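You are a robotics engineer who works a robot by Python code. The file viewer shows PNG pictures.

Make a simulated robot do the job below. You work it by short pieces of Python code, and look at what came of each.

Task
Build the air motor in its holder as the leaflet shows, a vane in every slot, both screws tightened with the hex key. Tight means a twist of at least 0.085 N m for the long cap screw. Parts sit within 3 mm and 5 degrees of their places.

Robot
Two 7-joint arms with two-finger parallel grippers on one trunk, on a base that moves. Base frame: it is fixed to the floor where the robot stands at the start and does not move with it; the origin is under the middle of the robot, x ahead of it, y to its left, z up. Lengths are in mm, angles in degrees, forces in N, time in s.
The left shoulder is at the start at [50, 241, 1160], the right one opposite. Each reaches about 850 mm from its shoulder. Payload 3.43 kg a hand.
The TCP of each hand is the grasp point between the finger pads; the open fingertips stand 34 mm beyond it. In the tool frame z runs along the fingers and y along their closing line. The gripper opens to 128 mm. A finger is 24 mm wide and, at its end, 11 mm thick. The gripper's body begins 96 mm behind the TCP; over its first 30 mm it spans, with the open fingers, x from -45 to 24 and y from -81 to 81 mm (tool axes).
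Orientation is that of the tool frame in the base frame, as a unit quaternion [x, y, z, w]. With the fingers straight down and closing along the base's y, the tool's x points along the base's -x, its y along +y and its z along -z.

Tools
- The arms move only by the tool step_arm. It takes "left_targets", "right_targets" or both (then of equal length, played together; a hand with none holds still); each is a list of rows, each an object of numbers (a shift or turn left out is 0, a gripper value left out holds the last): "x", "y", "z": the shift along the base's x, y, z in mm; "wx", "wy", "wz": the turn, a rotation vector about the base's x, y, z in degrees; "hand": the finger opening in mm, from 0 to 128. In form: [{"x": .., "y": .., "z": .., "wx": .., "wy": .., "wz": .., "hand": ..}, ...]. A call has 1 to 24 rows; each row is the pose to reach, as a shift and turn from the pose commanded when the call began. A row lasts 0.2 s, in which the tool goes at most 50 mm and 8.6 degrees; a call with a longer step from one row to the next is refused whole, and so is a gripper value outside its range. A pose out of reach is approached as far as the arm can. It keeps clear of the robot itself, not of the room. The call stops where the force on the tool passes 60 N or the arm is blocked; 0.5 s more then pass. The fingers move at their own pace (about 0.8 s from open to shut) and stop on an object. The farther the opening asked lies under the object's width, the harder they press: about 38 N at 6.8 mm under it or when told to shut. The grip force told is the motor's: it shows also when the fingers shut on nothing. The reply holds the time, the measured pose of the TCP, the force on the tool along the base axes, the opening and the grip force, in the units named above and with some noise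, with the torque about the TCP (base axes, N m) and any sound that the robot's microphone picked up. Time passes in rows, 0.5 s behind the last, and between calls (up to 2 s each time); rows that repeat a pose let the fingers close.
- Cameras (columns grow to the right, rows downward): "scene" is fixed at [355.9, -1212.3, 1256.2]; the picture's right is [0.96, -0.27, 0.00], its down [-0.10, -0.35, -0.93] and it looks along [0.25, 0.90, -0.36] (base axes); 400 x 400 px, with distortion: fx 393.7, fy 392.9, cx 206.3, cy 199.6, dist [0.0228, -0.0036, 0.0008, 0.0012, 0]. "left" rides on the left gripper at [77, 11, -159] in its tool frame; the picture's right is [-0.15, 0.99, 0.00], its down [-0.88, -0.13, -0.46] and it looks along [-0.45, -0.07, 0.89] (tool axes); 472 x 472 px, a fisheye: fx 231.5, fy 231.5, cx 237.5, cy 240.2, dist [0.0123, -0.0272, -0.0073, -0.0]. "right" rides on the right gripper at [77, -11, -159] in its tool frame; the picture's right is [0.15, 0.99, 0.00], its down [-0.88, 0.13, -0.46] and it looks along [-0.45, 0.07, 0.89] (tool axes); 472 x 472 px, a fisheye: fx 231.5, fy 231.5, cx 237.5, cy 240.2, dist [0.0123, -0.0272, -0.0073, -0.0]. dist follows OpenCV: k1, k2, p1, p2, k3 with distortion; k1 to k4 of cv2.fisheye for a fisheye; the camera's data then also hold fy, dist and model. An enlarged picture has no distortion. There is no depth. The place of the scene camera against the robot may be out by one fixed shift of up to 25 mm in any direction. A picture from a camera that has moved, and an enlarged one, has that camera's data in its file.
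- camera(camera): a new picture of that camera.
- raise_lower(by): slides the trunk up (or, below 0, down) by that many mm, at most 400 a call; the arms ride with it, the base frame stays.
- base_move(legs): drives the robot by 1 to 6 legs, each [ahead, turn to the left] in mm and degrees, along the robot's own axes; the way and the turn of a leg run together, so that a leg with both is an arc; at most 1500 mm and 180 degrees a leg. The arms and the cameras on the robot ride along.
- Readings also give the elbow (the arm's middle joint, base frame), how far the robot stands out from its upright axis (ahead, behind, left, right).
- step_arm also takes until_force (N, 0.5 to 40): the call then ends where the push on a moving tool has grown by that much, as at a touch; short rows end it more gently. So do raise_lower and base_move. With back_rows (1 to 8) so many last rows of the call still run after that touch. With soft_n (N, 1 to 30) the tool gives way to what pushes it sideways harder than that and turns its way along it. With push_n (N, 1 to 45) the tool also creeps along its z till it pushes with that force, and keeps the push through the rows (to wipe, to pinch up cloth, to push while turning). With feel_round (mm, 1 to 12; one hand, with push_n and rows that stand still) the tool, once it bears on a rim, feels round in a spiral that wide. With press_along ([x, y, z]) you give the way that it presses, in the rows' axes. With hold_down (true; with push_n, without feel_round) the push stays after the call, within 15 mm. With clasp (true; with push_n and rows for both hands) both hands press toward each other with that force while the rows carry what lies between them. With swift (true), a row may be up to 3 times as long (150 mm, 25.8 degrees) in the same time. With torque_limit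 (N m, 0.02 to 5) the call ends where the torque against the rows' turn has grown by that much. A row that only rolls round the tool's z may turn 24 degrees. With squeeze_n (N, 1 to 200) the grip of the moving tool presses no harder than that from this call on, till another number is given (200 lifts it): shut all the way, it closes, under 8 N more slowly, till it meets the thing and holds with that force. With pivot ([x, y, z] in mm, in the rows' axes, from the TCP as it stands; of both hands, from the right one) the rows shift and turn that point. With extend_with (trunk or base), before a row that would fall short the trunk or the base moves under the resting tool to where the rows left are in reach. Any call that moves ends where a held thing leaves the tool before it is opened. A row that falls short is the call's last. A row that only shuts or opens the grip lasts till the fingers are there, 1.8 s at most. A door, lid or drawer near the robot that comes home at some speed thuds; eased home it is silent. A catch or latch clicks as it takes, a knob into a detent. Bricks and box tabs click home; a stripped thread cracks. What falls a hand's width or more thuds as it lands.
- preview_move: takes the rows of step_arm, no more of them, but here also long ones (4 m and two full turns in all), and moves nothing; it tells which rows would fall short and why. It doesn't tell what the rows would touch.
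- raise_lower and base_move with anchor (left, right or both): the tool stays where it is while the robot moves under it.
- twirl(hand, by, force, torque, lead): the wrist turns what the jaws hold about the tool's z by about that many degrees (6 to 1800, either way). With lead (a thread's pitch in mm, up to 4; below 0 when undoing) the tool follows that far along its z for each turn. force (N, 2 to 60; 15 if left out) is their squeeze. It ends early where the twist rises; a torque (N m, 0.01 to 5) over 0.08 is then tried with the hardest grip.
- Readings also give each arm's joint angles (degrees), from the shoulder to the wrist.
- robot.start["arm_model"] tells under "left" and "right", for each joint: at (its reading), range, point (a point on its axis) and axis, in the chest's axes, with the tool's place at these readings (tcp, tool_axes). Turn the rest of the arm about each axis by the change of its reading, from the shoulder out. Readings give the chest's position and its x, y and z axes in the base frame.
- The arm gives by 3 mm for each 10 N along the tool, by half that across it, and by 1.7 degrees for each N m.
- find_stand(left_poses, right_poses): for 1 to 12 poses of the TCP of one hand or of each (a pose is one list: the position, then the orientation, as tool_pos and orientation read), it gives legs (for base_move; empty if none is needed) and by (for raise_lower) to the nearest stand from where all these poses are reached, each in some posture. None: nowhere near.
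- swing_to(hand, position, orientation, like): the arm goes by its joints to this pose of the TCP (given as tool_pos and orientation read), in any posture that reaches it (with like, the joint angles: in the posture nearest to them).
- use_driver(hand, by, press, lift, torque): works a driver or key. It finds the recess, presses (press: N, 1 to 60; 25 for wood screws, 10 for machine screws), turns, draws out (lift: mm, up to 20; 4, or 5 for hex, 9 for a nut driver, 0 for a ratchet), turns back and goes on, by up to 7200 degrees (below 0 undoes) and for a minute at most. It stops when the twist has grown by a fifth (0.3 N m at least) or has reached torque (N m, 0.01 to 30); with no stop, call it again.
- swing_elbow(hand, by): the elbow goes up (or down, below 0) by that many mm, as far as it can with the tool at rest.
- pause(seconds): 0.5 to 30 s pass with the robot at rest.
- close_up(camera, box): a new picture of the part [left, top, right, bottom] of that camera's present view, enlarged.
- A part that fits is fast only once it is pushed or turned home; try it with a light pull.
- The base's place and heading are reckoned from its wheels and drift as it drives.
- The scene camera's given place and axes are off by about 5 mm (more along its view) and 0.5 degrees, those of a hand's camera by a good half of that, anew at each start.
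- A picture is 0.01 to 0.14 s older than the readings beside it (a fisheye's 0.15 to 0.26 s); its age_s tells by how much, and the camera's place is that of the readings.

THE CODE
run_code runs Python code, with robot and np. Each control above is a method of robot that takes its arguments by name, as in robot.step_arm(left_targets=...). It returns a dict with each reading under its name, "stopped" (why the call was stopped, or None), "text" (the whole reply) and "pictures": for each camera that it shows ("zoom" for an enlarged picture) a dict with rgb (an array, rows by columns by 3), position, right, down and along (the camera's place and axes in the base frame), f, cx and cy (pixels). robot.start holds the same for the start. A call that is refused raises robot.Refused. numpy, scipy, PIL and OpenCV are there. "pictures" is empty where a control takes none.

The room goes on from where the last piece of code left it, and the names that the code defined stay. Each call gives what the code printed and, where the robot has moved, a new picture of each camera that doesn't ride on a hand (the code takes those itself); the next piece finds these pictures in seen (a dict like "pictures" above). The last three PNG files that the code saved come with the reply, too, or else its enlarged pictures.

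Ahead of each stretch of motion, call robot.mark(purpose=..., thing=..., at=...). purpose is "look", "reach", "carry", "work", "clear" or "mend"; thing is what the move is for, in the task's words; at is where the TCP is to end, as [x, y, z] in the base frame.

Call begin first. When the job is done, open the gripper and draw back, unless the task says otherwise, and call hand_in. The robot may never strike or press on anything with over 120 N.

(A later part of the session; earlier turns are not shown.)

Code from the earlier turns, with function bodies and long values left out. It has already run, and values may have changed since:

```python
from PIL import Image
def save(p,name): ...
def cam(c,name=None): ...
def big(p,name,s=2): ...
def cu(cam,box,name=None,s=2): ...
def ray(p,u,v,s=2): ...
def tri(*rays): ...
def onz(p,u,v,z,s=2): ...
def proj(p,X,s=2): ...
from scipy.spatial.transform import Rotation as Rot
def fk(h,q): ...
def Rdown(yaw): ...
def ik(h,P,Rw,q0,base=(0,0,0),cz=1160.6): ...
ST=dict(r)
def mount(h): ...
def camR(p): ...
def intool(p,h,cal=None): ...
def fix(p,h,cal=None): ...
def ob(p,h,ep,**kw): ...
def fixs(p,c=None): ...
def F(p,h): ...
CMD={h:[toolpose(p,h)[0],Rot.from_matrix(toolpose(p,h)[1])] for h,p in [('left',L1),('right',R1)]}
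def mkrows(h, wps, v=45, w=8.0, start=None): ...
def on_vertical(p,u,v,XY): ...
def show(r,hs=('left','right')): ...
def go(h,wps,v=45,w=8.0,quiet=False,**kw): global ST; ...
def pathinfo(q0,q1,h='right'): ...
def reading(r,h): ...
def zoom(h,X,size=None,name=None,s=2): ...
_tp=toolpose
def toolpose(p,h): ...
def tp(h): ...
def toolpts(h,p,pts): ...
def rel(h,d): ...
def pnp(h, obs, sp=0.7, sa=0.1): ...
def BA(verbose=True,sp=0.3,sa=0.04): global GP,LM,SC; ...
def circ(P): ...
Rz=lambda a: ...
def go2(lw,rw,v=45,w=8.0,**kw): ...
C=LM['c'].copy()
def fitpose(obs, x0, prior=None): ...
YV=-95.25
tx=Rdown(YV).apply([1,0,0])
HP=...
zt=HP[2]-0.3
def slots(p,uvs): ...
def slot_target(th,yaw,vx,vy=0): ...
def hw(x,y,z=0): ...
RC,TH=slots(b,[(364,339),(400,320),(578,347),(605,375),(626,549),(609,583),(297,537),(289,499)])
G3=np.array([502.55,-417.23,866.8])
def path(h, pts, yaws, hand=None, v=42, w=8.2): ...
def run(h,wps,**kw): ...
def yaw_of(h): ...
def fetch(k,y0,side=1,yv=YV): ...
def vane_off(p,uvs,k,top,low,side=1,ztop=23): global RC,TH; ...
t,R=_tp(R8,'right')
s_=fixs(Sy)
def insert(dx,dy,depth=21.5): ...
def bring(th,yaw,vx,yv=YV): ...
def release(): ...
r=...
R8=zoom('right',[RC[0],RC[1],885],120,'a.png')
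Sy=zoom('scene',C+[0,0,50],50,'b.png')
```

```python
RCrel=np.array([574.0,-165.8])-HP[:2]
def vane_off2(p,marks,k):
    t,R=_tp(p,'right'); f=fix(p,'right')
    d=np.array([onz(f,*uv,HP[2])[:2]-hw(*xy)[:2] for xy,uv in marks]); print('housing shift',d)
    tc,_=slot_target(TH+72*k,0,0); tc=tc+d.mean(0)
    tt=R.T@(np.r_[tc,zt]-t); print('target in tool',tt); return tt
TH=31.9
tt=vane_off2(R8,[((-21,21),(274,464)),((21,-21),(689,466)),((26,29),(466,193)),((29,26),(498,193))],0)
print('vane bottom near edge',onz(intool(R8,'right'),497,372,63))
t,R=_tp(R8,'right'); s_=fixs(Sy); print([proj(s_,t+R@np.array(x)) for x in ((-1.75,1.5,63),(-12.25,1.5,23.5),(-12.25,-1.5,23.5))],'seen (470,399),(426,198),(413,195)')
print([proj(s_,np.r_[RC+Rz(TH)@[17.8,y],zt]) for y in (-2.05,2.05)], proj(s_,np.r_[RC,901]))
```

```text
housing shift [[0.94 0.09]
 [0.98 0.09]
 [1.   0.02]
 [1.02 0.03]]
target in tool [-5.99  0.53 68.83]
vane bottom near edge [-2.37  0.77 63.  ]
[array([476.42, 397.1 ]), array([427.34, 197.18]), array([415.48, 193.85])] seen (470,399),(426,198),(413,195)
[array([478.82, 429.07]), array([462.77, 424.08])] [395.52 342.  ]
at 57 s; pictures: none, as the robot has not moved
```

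```python
r=insert(1.3,0.5,22)
```

```text
right [591.7, -155.0, 927.6] yaw,ry,rx [-148.3   -0.2    0.1] F [1.0, 0.8, 0.2] T [0.02, -0.06, 0.0] w 2.0 g 21.2 q [ 91.  16. -91.  89. -89.  90.  27.]
['time_s: 58.4', "right joints allow a turn about the tool's z of: [140.0, -190.0]", 'robot x, y, heading: [151.1, -19.3, -13.7]', 'chest position: [149.2, -16.7, 1159.4]'] None
 true right [ 592.23 -154.32  927.27] [-148.4    -0.11    0.02] cmd [ 592.26 -155.14  928.  ] diff [-0.03  0.82 -0.73]
at 58 s; pictures: scene, b.png, a.png
```

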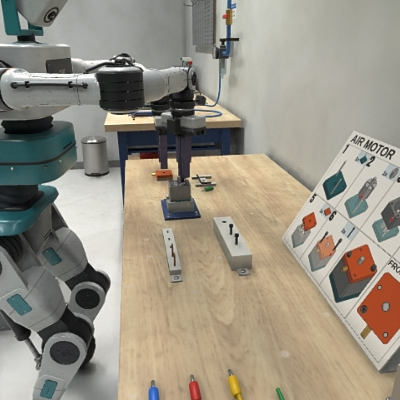

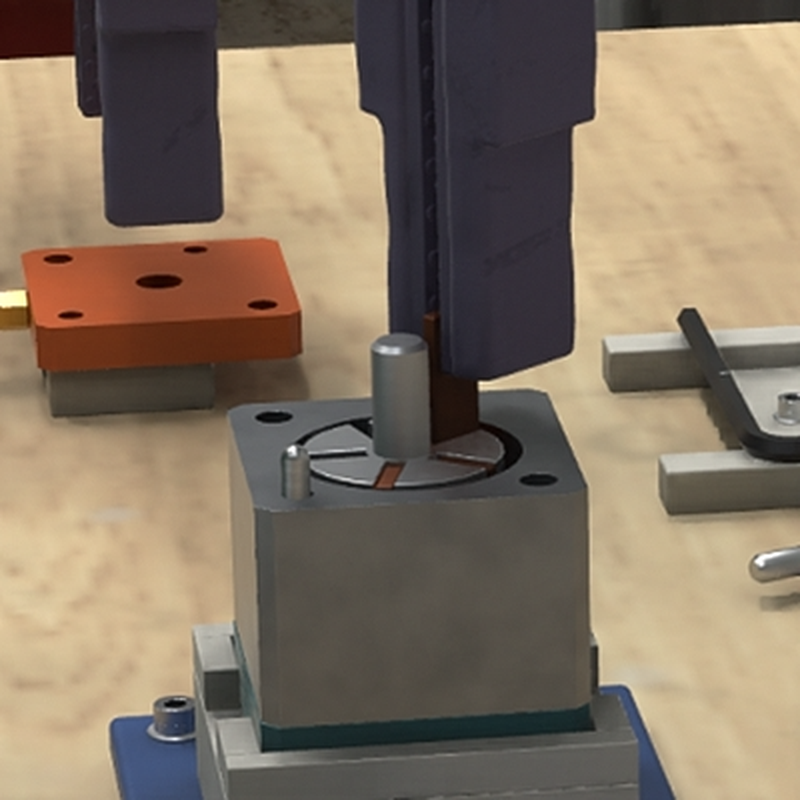

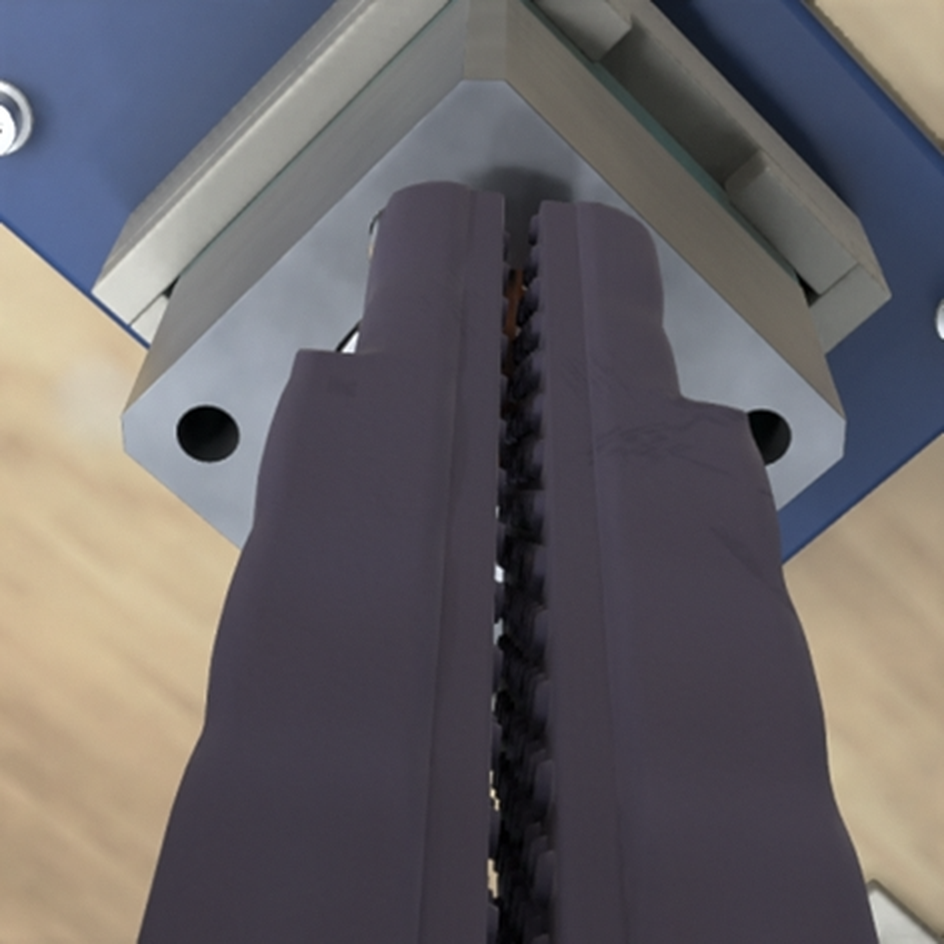

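```python
def fetch(k,y0,side=1,yv=YV,up=20):
    G=G3+(k-3)*40*tx+(0 if side==1 else 13.5*tx); P=CMD['right'][0]
    robot.mark(purpose="reach",thing="vane",at=G.tolist())
    w=path('right',[P+[0,0,up*.6],P+(G-P)*[.01,.01,0]+[0,0,up],P+(G-P)*[.2,.2,0]+[0,0,up+2],G+(P-G)*[.1,.1,0]+[0,0,35],G+[0,0,14],G+[0,0,3]],[y0,y0,y0,y0+(yv-y0)*.2,y0+(yv-y0)*.95,yv,yv],15)
    return run('right',w+[(G,None,15),(G,None,0)])
release()
r=fetch(2,-148.3,side=-1)
if not r['stopped']:
    th=TH+72; yaw=th-180; r=bring(th,yaw,-7.0)
tp('right')
R8=zoom('right',[RC[0],RC[1]+10,885],110,'a.png')
Sy=zoom('scene',C+[0,0,50],50,'b.png')
```

```text
right [499.7, -445.4, 866.1] yaw,ry,rx [-95.4  -0.3   0.2] F [0.6, 0.9, -0.6] T [-0.02, 0.0, 0.01] w 2.0 g 22.7 q [ 85.  64. -94. 104. -94.  82. -58.]
['time_s: 63.3', "right joints allow a turn about the tool's z of: [230.0, -110.0]", 'robot x, y, heading: [151.1, -19.3, -13.7]', 'chest position: [148.7, -16.9, 1157.6]'] None
[ 571.02 -153.92] [ 569.34 -147.13  950.  ]
right [569.0, -146.9, 951.3] yaw,ry,rx [-76.3  -0.1   0.2] F [0.0, -0.2, -0.1] T [-0.01, 0.01, 0.0] w 2.0 g 22.8 q [ 94.  17. -89.  94. -86.  91. -40.]
['time_s: 66.4', "right joints allow a turn about the tool's z of: [210.0, -130.0]", 'robot x, y, heading: [151.1, -19.3, -13.7]', 'chest position: [148.7, -17.0, 1157.4]'] None
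 true right [ 568.5  -146.05  950.65] [-76.35  -0.19   0.2 ] cmd [ 569.34 -147.13  950.  ] diff [-0.84  1.08  0.65]
at 66 s; pictures: scene, c.png, a.png, b.png
```

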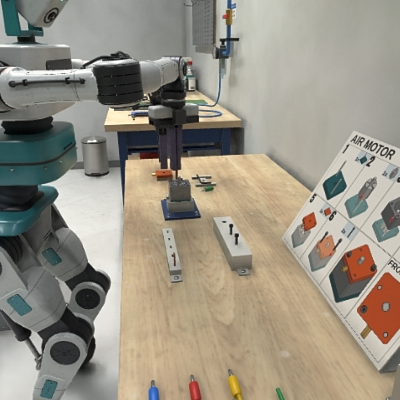

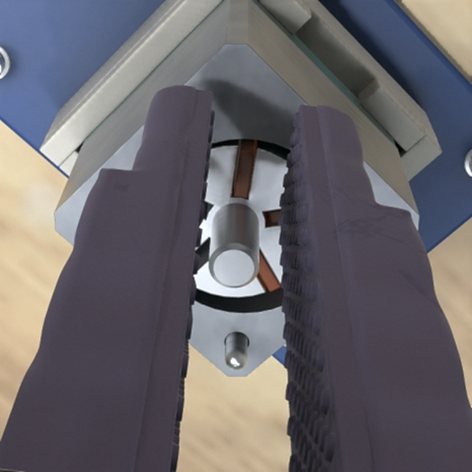

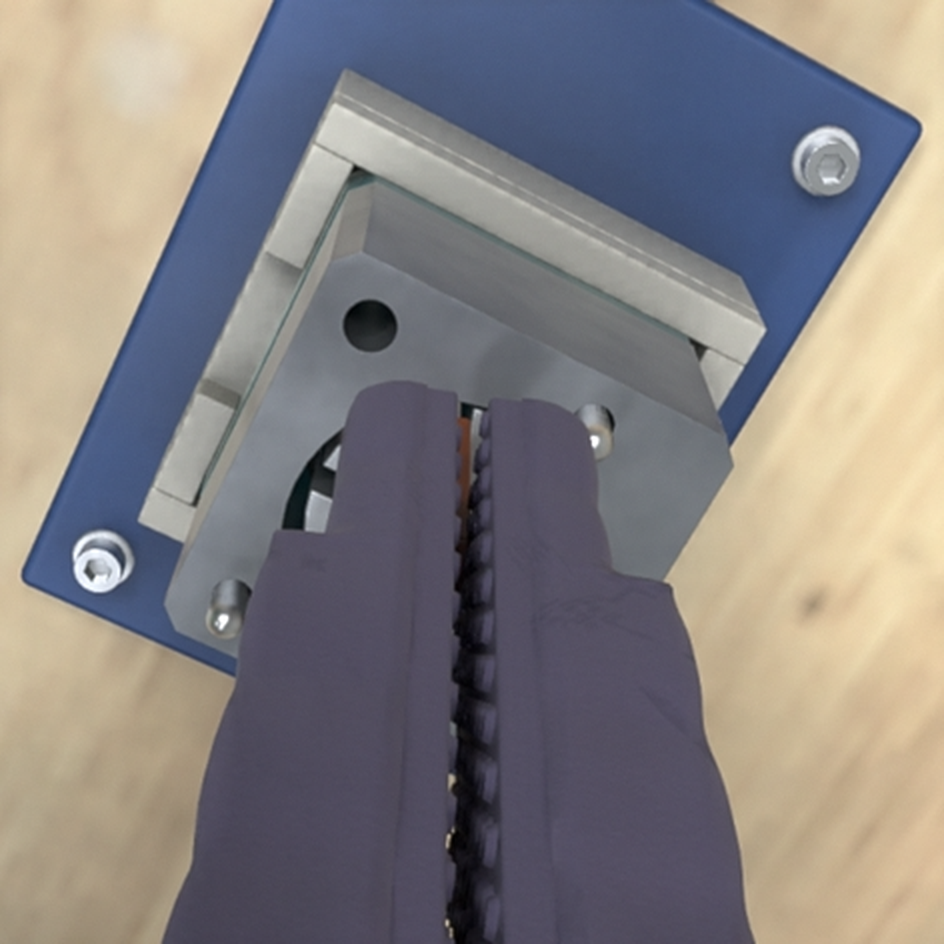

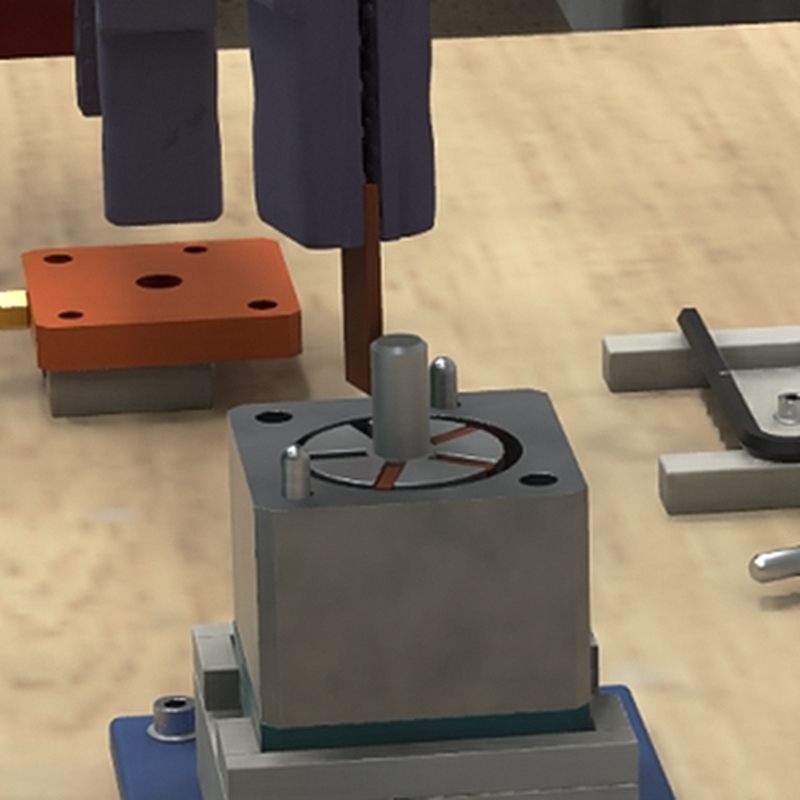

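```python
tt=vane_off2(R8,[((-21,21),(370,325)),((-26,29),(361,251)),((-29,26),(331,262)),((29,26),(734,464))],1)
pt=intool(R8,'right'); print('vane bottom near right corner',onz(pt,471,420,62.8),'slot right edge',onz(pt,472,409,69.8),'bore',onz(pt,466,403,69.5))
t,R=_tp(R8,'right'); s_=fixs(Sy); print([proj(s_,t+R@np.array(x)) for x in ((-1.75,-1.5,62.8),(-12.25,1.5,23.3),(-12.25,-1.5,23.3))],'seen (346,379),(379,183),(364,184)')
R8z=zoom('right',t+R@[0,0,66],30,'a.png')
```

```text
housing shift [[-0.67  1.36]
 [-0.73  1.2 ]
 [-0.42  1.26]
 [-0.73  1.44]]
target in tool [-7.   -0.   69.83]
vane bottom near right corner [-0.84  1.47 62.8 ] slot right edge [-1.76  1.72 69.8 ] bore [-0.98  0.83 69.5 ]
[array([342.32, 385.02]), array([375.72, 185.22]), array([360.19, 187.73])] seen (346,379),(379,183),(364,184)
at 66 s; pictures: a.png
```

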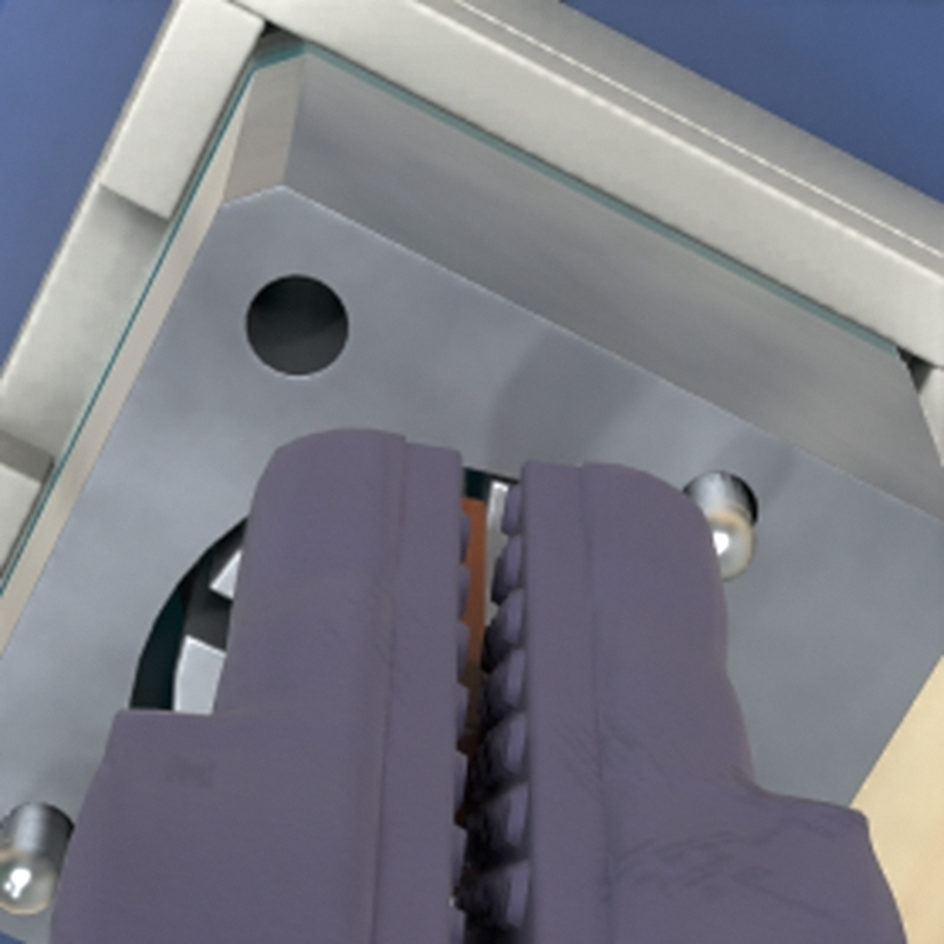

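```python
r=insert(-1.1,-0.3,22)
```

```text
right [570.2, -147.0, 944.3] yaw,ry,rx [-76.3  -0.1   0.2] F [0.4, 0.9, 1.8] T [0.01, 0.02, -0.01] w 2.0 g 22.9 q [ 93.  18. -90.  95. -87.  91. -40.]
['time_s: 67.8', "right joints allow a turn about the tool's z of: [210.0, -130.0]", 'robot x, y, heading: [151.1, -19.3, -13.7]', 'chest position: [148.6, -16.9, 1157.4]', "stopped in row 4 (right hand): the force on the tool changed by as much as was asked; the commanded pose now lies on the row's line, as far along as the tool got"] stopped in row 4 (right hand): the force on the tool changed by as much as was asked; the commanded pose now lies on the row's line, as far along as the tool got
 true right [ 569.79 -148.55  943.72] [-76.38  -0.17   0.13] cmd [ 570.2 -147.   944.3] diff [-0.41 -1.55 -0.58]
at 68 s; pictures: scene, b.png, a.png
```

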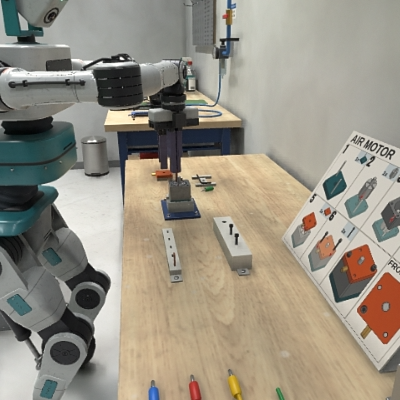

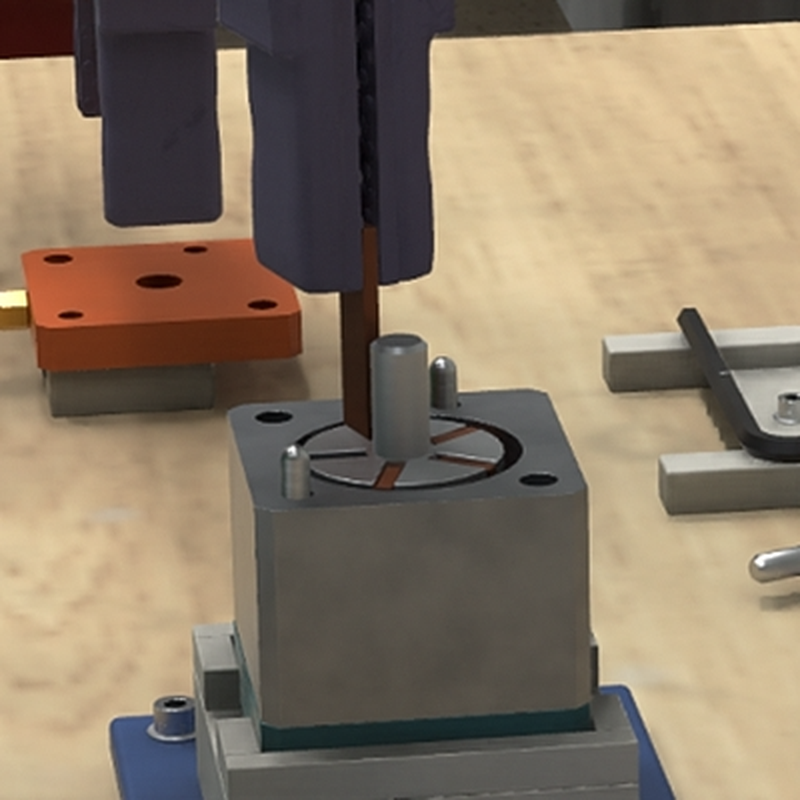

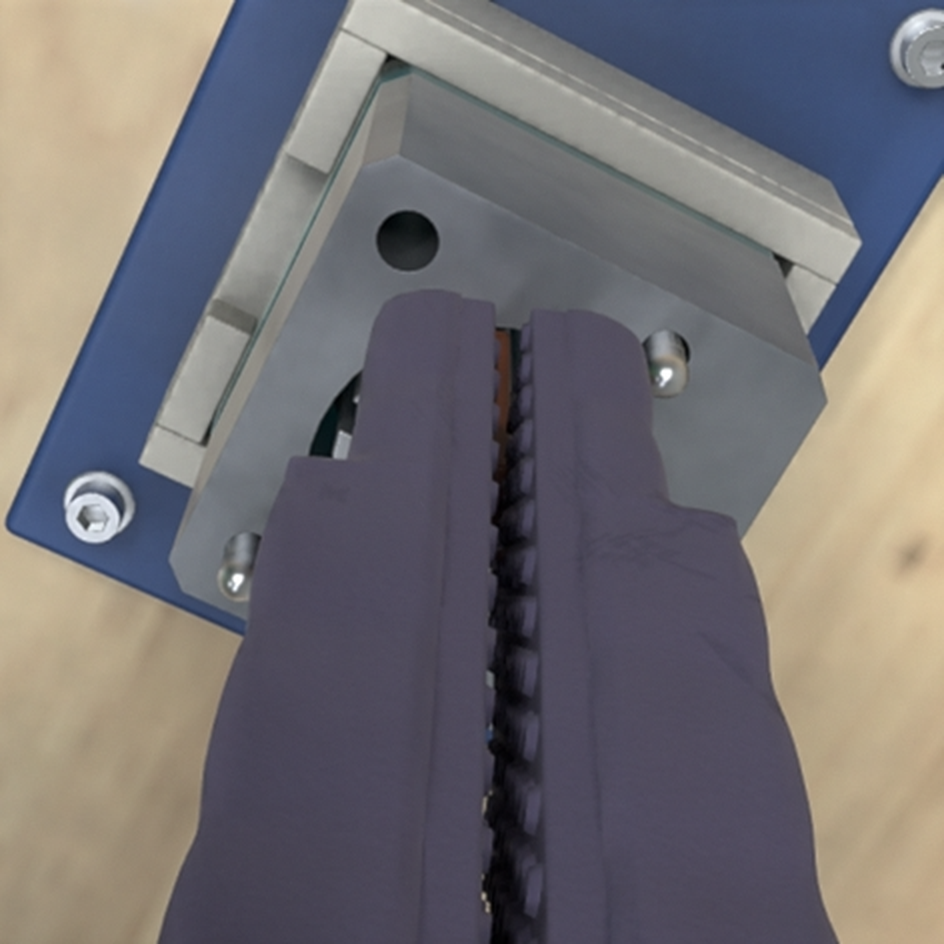

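```python
t,R=_tp(cam('right'),'right'); Z=zoom('right',t+R@[0,0,63],30,None)
def crop(p,uv,half,name,s=8):
    u,v=[int(round((x+.5)/2-.5)) for x in uv]; im=Image.fromarray(np.asarray(p['rgb']).astype(np.uint8)).crop((u-half,v-half,u+half,v+half)).resize((2*half*s,2*half*s),Image.BICUBIC); im.save(name)
    return lambda a,b: (((a+.5)/s-.5+u-half+.5)*2-.5,((b+.5)/s-.5+v-half+.5)*2-.5)
bk=crop(Z,proj(intool(Z,'right'),[-3,0,63]),50,'a.png')
```

```text
at 68 s; pictures: a.png
```

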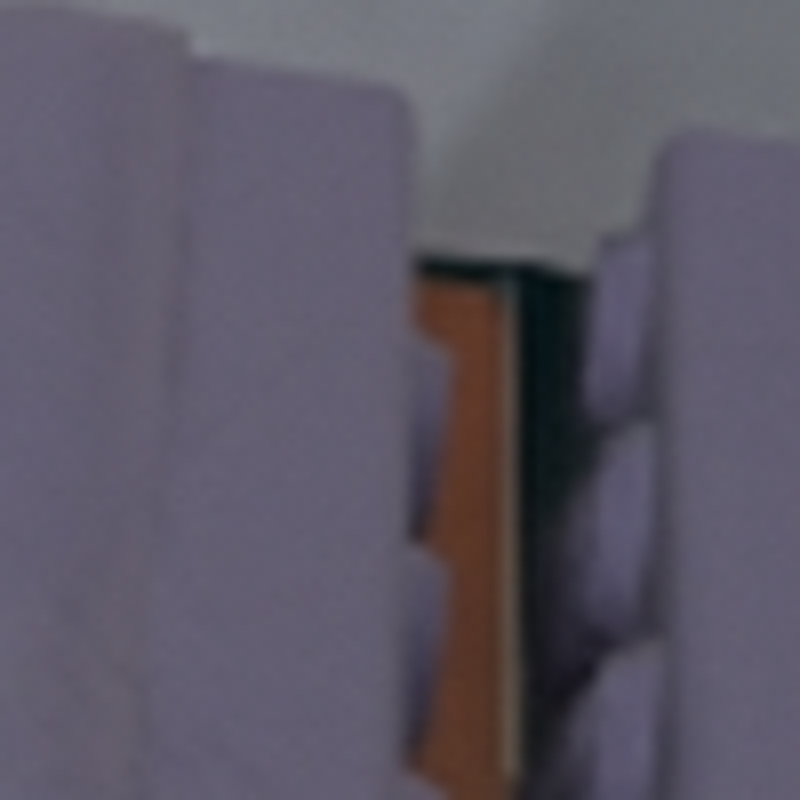

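```python
Z2=zoom('right',[RC[0],RC[1],885],100,None)
tt=vane_off2(Z2,[((-21,21),(408,240)),((-26,29),(399,154)),((-29,26),(363,167)),((29,26),(827,401))],1)
pt=intool(Z,'right'); print('vane corner',onz(pt,*bk(497,285),62.8),'strip',onz(pt,*bk(517,285),62.8),'bore',onz(pt,*bk(470,258),62.6))
f=fix(R8z,'right'); 
for uv in [(210,592),(187,637),(490,483)]:
    d=onz(f,*uv,zt)[:2]-RC-[-0.65,1.3]; print(np.degrees(np.arctan2(d[1],d[0])),np.linalg.norm(d))
Sz=zoom('scene',np.r_[RC,885],50,None)
bs=crop(Sz,proj(fixs(Sz),np.r_[RC,885]),66,'a.png',7)
bs0=crop(Sy,proj(fixs(Sy),np.r_[RC,885]),66,'b.png',7)
big(Z,'c.png')
```

```text
housing shift [[ 1.82 -0.15]
 [ 1.84 -0.14]
 [ 2.02 -0.18]
 [ 1.96 -0.23]]
target in tool [-6.23  1.53 62.91]
vane corner [-0.7   1.16 62.8 ] strip [-0.65  1.49 62.8 ] bore [-0.24  0.65 62.6 ]
170.59964716841372 17.48976717040714
-177.25734903936677 17.625088784273395
97.63363066466945 17.50174432649359
at 68 s; pictures: a.png, b.png, c.png
```

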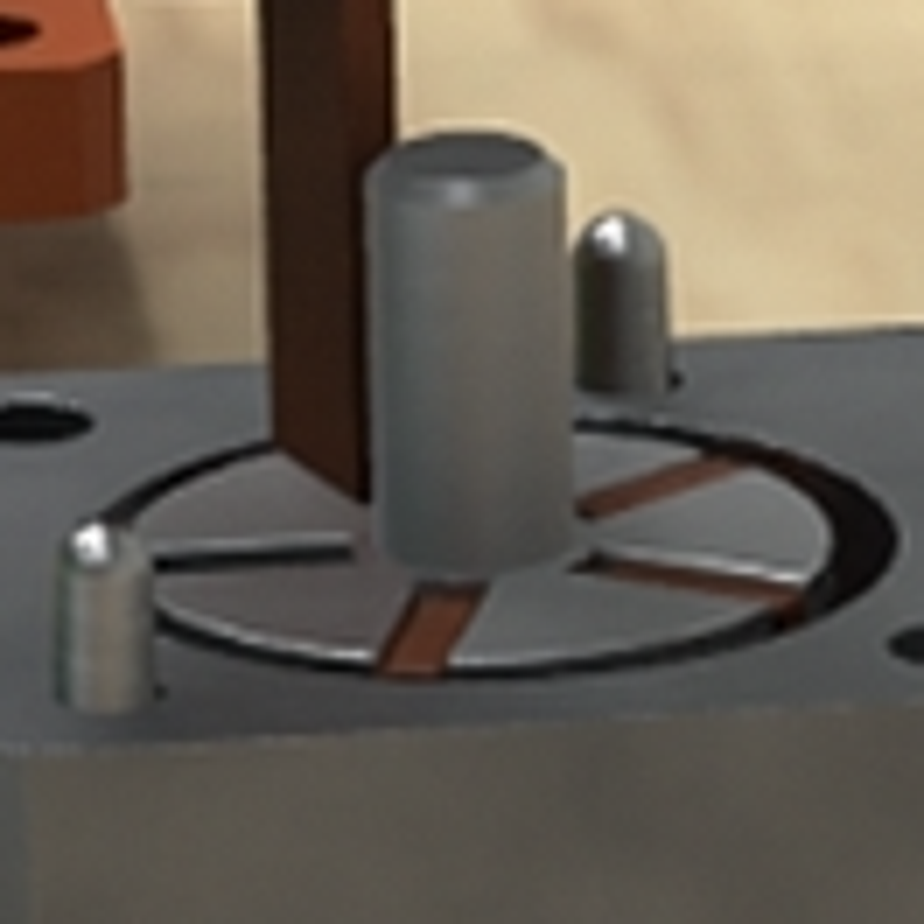

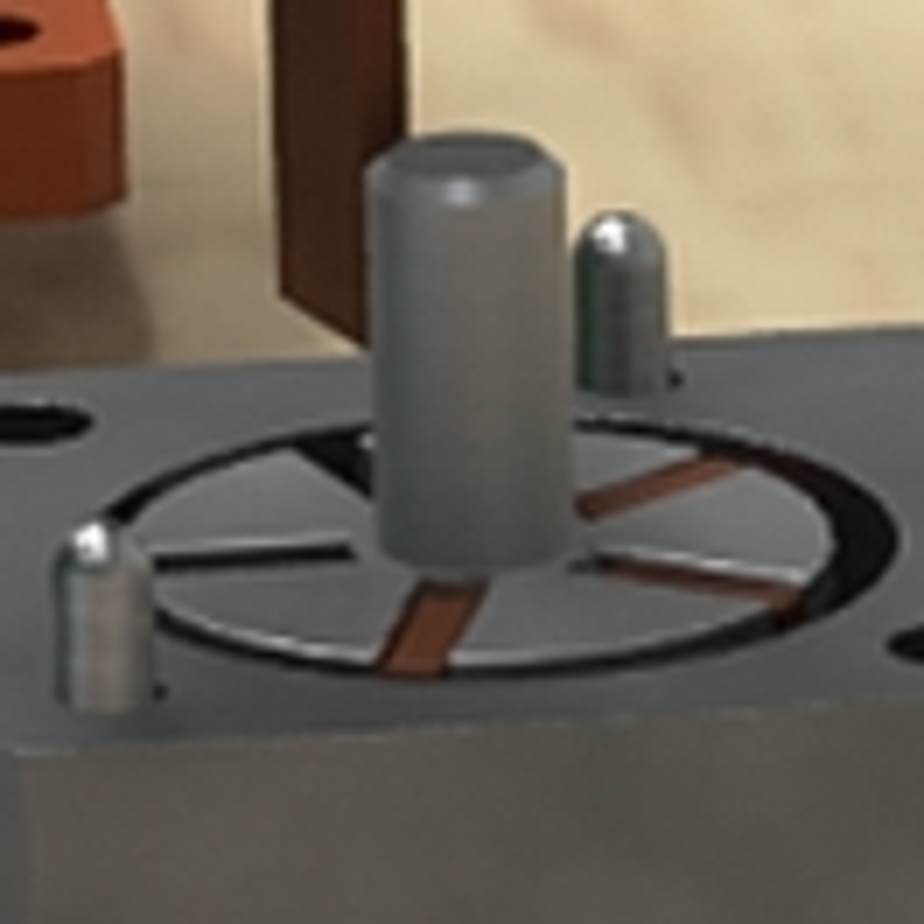

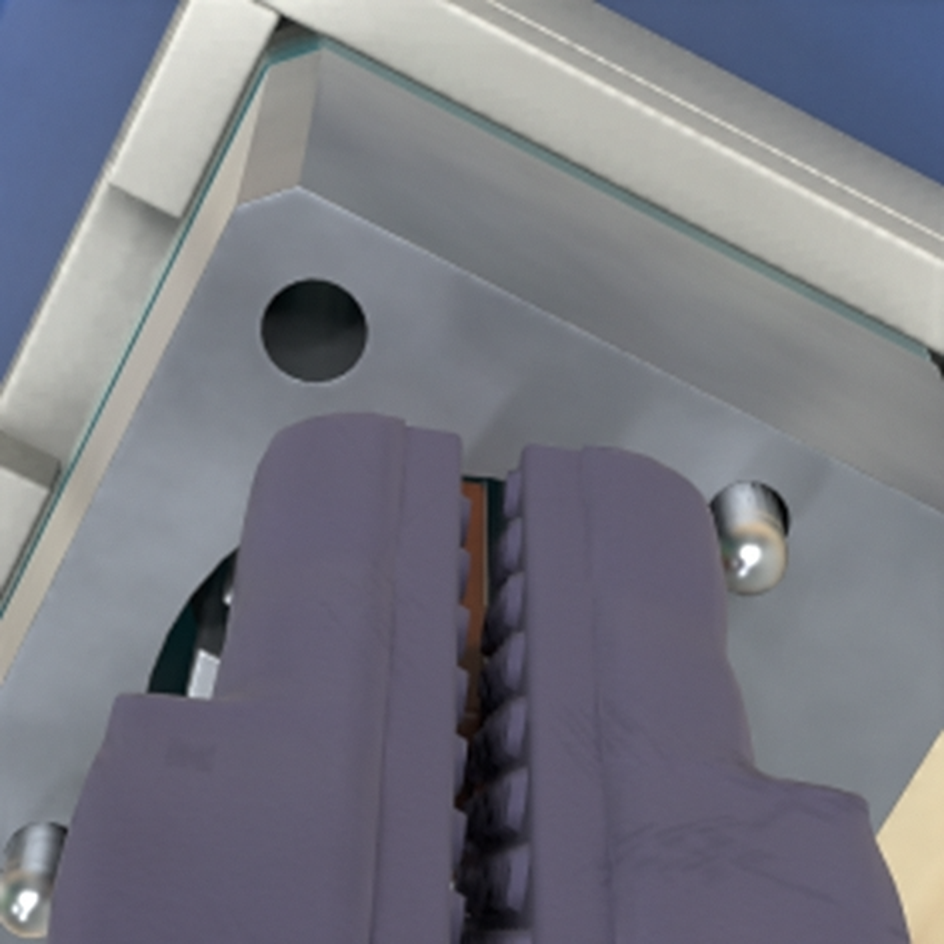

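```python
d=CMD['right'][1].apply([-0.3,1.5,-0.6]); P=rel('right',d)
robot.mark(purpose="mend",thing="vane",at=P.tolist())
r=go('right',[(P,None,None),(P,None,None)])
t,R=tp('right'); Z=zoom('right',t+R@[0,0,63],30,'a.png')
Sz=zoom('scene',np.r_[RC,885],50,None); bs=crop(Sz,proj(fixs(Sz),np.r_[RC,885]),66,'b.png',7)
```

```text
right [570.6, -149.7, 943.3] yaw,ry,rx [-76.4  -0.1   0.3] F [-1.1, 0.0, -0.4] T [0.0, -0.04, -0.01] w 2.0 g 23.1 q [ 93.  18. -90.  94. -87.  91. -41.]
['time_s: 68.2', "right joints allow a turn about the tool's z of: [210.0, -130.0]", 'robot x, y, heading: [151.1, -19.3, -13.7]', 'chest position: [148.8, -16.9, 1157.4]'] None
 true right [ 570.51 -149.    943.79] [-76.47  -0.22   0.09] cmd [ 571.73 -146.94  944.9 ] diff [-1.21 -2.06 -1.11]
at 68 s; pictures: scene, a.png, b.png
```

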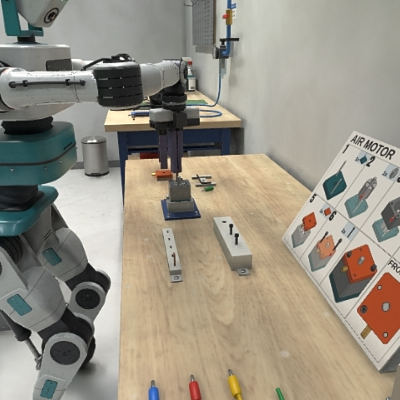

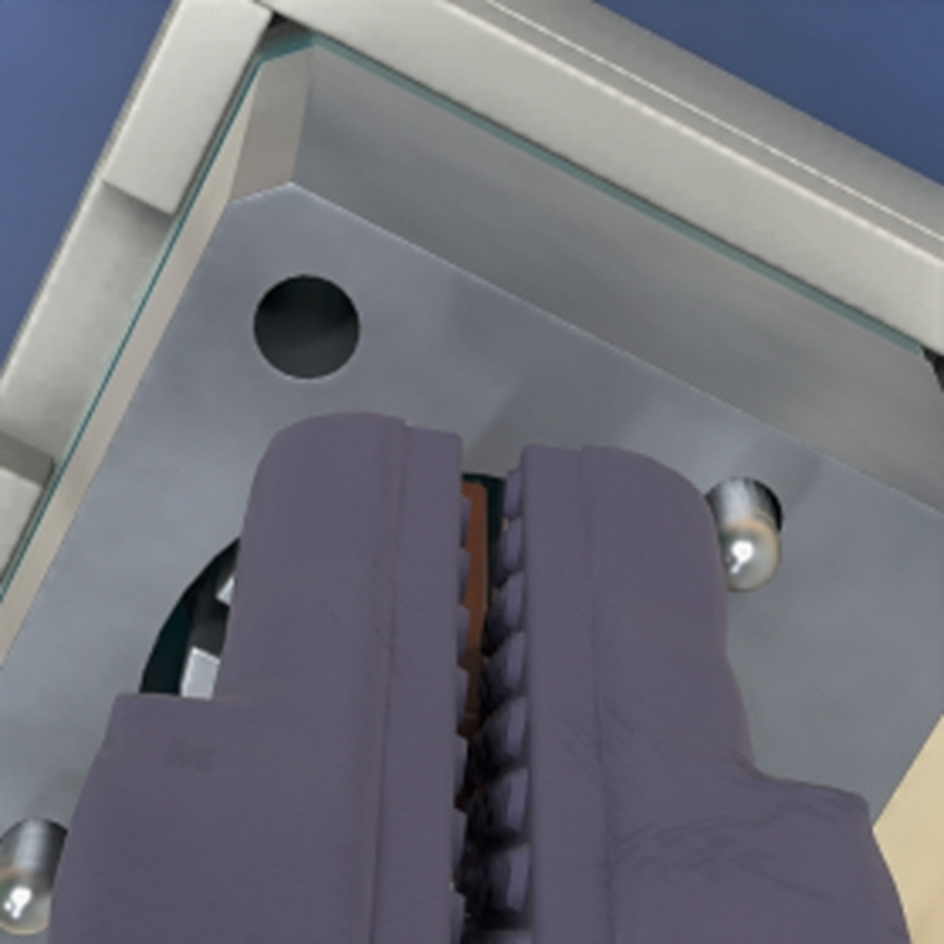

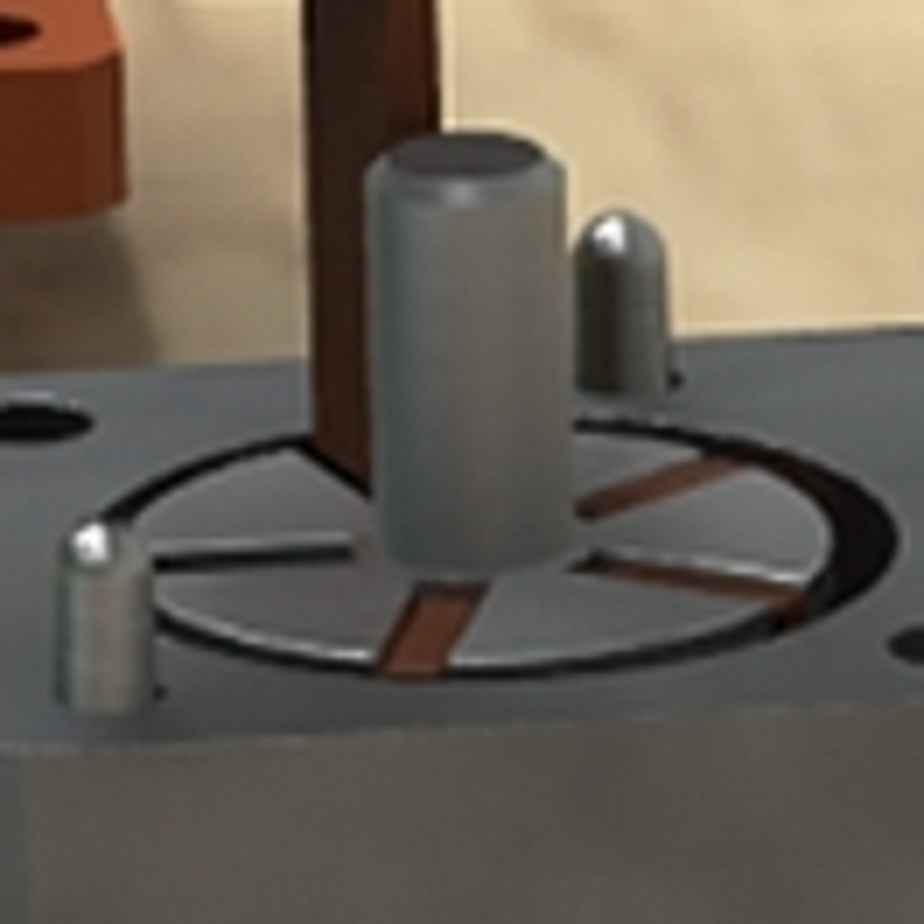

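```python
CMD['right']=[np.array([570.84,-148.2,944.6]),Rdown(yaw)]
def go(h,wps,v=45,w=8.0,quiet=False,**kw):
    rows,end=mkrows(h,wps,v,w); P0,R0_=CMD[h]
    r=robot.step_arm(**{h+'_targets':rows},**kw); ST.update(r); CMD[h]=end
    if r['stopped']:
        import re
        m=re.search(r'row (\d+)',r['stopped']); pos=np.array(r[h+'_tool_pos'],float)
        if m and "row's line" in r['stopped']:
            i=int(m.group(1))-1; g=lambda row: np.array([row[k] for k in ['x','y','z','wx','wy','wz']])
            a=g(rows[i-1]) if i>0 else np.zeros(6); b=g(rows[i]); d=(b-a)[:3]; s=((pos-P0-a[:3])@d)/max(d@d,1e-9); x=a+s*(b-a)
            CMD[h]=[P0+x[:3],Rot.from_rotvec(np.radians(a[3:]+np.clip(s,0,1)*(b-a)[3:]))*R0_]
        else: CMD[h]=[pos,Rot.from_quat(r[h+'_orientation'])]
    if not quiet or r['stopped']: show(r,(h,))
    return r
P=CMD['right'][0].copy()
robot.mark(purpose="carry",thing="vane",at=[P[0],P[1],928])
r=go('right',[(P+[0,0,-3],None,None),(P+[0,0,-16.6],None,None,3)],until_force=4)
tp('right'); Sz=zoom('scene',C+[0,0,50],50,'b.png')
```

```text
right [570.7, -148.0, 928.1] yaw,ry,rx [-76.4  -0.2   0.1] F [0.7, 0.5, 0.2] T [0.0, -0.03, 0.06] w 2.0 g 23.4 q [ 92.  18. -91.  94. -88.  89. -41.]
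['time_s: 69.4', "right joints allow a turn about the tool's z of: [210.0, -130.0]", 'robot x, y, heading: [151.1, -19.3, -13.7]', 'chest position: [148.8, -16.9, 1157.4]'] None
 true right [ 569.96 -148.99  928.49] [-76.37  -0.12   0.22] cmd [ 570.84 -148.2   928.  ] diff [-0.88 -0.79  0.49]
at 69 s; pictures: scene, b.png
```

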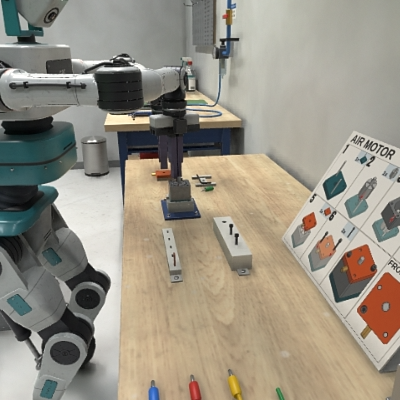

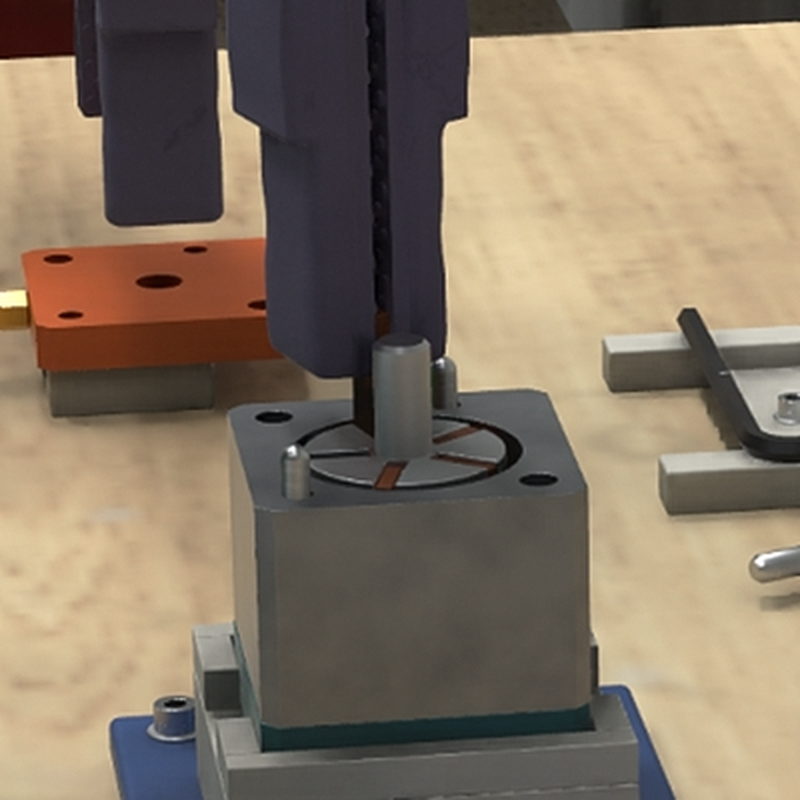

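```python
def bring(th,yaw,vx,yv=YV):
    c,T=slot_target(th,yaw,vx); P=CMD['right'][0]; T=np.r_[T,947.5]; print(c,T)
    robot.mark(purpose="carry",thing="vane",at=[T[0],T[1],928.5])
    w=path('right',[P+[0,0,8],P+[0,0,28],P+(T-P)*[.03,.03,0]+[0,0,60],P+(T-P)*[.25,.25,0]+[0,0,95],T+(P-T)*[.1,.1,0]+[0,0,25],T+(P-T)*[.005,.005,0]+[0,0,18],T+[0,0,6],T],[yv,yv,yv,yv+(yaw-yv)*.05,yv+(yaw-yv)*.3,yv+(yaw-yv)*.92,yaw,yaw,yaw])
    return run('right',w+[(None,None,None),(None,None,None)])
release()
r=fetch(1,-76.1,side=1)
if not r['stopped']:
    th=TH+144; yaw=th-360; r=bring(th,yaw,7.0)
tp('right')
R8=zoom('right',[RC[0],RC[1],885],100,'a.png')
Sy=zoom('scene',C+[0,0,50],50,'b.png')
```

```text
right [495.5, -495.3, 866.1] yaw,ry,rx [-95.4   0.2   0. ] F [0.4, -0.2, 1.1] T [-0.03, 0.0, 0.01] w 2.3 g 23.0 q [ 84.  68. -92.  99. -93.  83. -67.]
['time_s: 74.0', "right joints allow a turn about the tool's z of: [240.0, -100.0]", 'robot x, y, heading: [151.1, -19.3, -13.7]', 'chest position: [148.7, -16.9, 1157.8]'] None
[ 560.98 -164.92] [ 554.   -164.41  947.5 ]
right [554.7, -163.1, 946.9] yaw,ry,rx [176.1   0.2   0.1] F [-0.1, -0.2, 0.4] T [0.0, 0.01, 0.0] w 2.0 g 15.8 q [ 95.  21. -91.  99. -85.  90.  68.]
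['time_s: 77.7', "right joints allow a turn about the tool's z of: [100.0, -240.0]", 'robot x, y, heading: [151.1, -19.3, -13.7]', 'chest position: [150.2, -18.3, 1154.4]'] None
 true right [ 554.52 -165.18  947.39] [176.03   0.21  -0.07] cmd [ 554.   -164.41  947.5 ] diff [ 0.52 -0.77 -0.11]
at 78 s; pictures: scene, c.png, a.png, b.png
```

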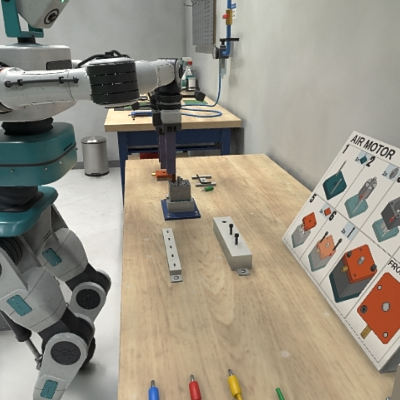

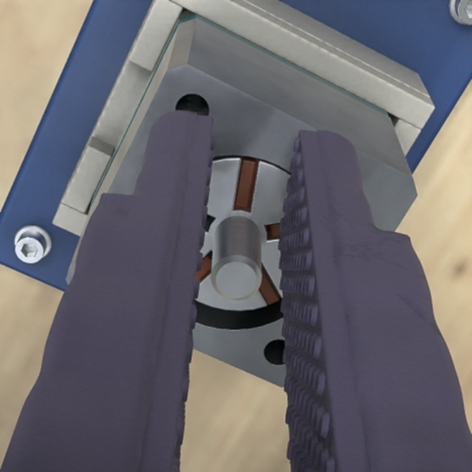

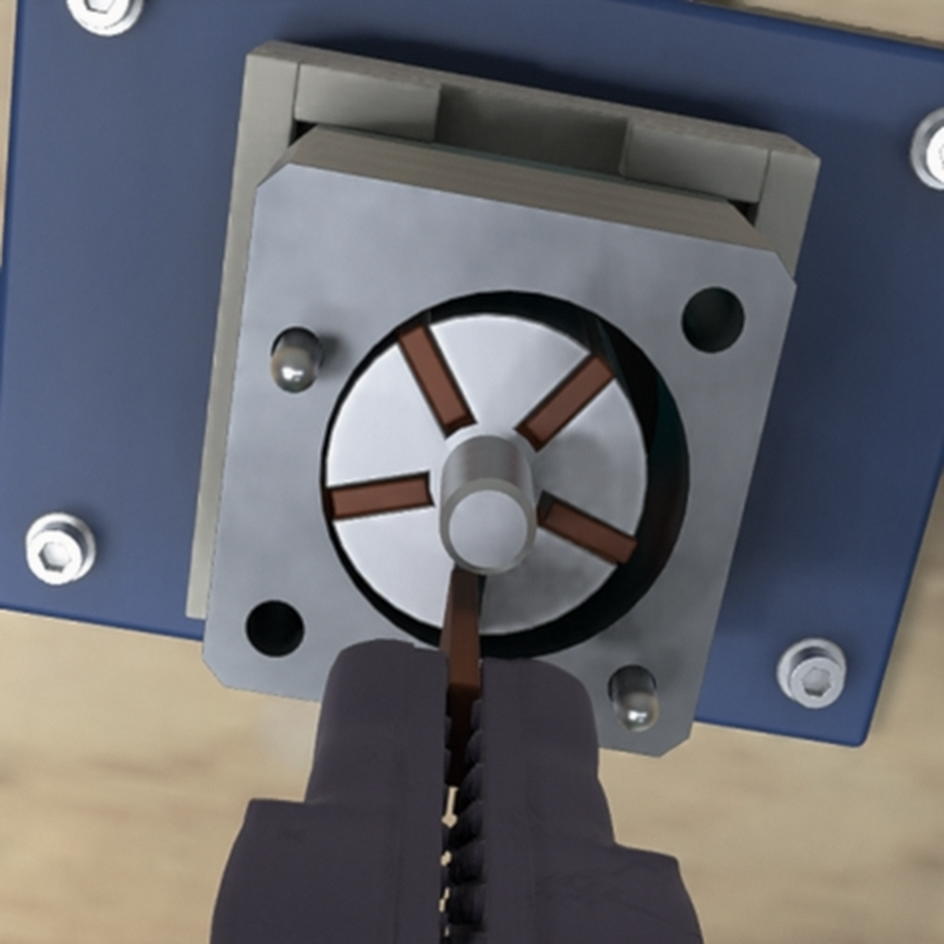

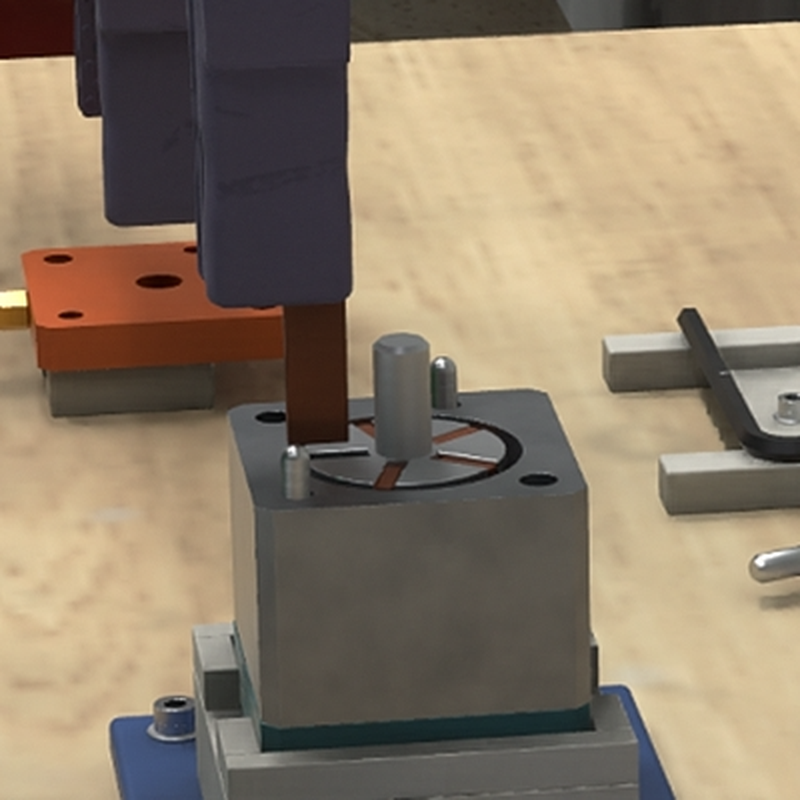

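```python
tt=vane_off(R8,[(396,339),(428,323),(591,351),(616,375),(635,537),(617,567),(334,522),(329,487)],2,(464,684),(464,576))
t,R=_tp(R8,'right'); s_=fixs(Sy); print([proj(s_,t+R@np.array([x,y,62.5])) for x,y in ((12.25,1.5),(1.75,1.5))],'seen (349,441),(290,443); slot inner end 368',proj(s_,np.r_[RC+Rz(176)@[6.15,0],zt]))
```

```text
rotor [ 576.02 -167.96] 18.08 [ 31.9 319.4 246.5 104. ] th0 31.45
slot angle 175.45278911195885 target in tool [ 8.86  1.05 66.56]
vane top edge [12.4  -0.06 23.  ] low [12.53 -0.1  59.  ]
[array([357.94, 436.01]), array([298.54, 439.82])] seen (349,441),(290,443); slot inner end 368 [364.13 453.08]
at 78 s; pictures: none, as the robot has not moved
```

```python
d=CMD['right'][1].apply([1.9,1.1,0.5]); P=rel('right',d)
r=go('right',[(P,None,None),(P,None,None)])
R8=zoom('right',[RC[0],RC[1],885],100,'a.png')
Sy=zoom('scene',C+[0,0,50],50,'b.png')
```

```text
right [555.7, -165.2, 944.8] yaw,ry,rx [176.1   0.2   0.1] F [0.5, 0.8, -0.4] T [0.0, -0.02, -0.01] w 2.0 g 15.8 q [ 95.  21. -91.  98. -85.  90.  67.]
['time_s: 78.2', "right joints allow a turn about the tool's z of: [100.0, -240.0]", 'robot x, y, heading: [151.1, -19.3, -13.7]', 'chest position: [150.3, -18.4, 1154.4]'] None
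at 78 s; pictures: scene, a.png, b.png
```

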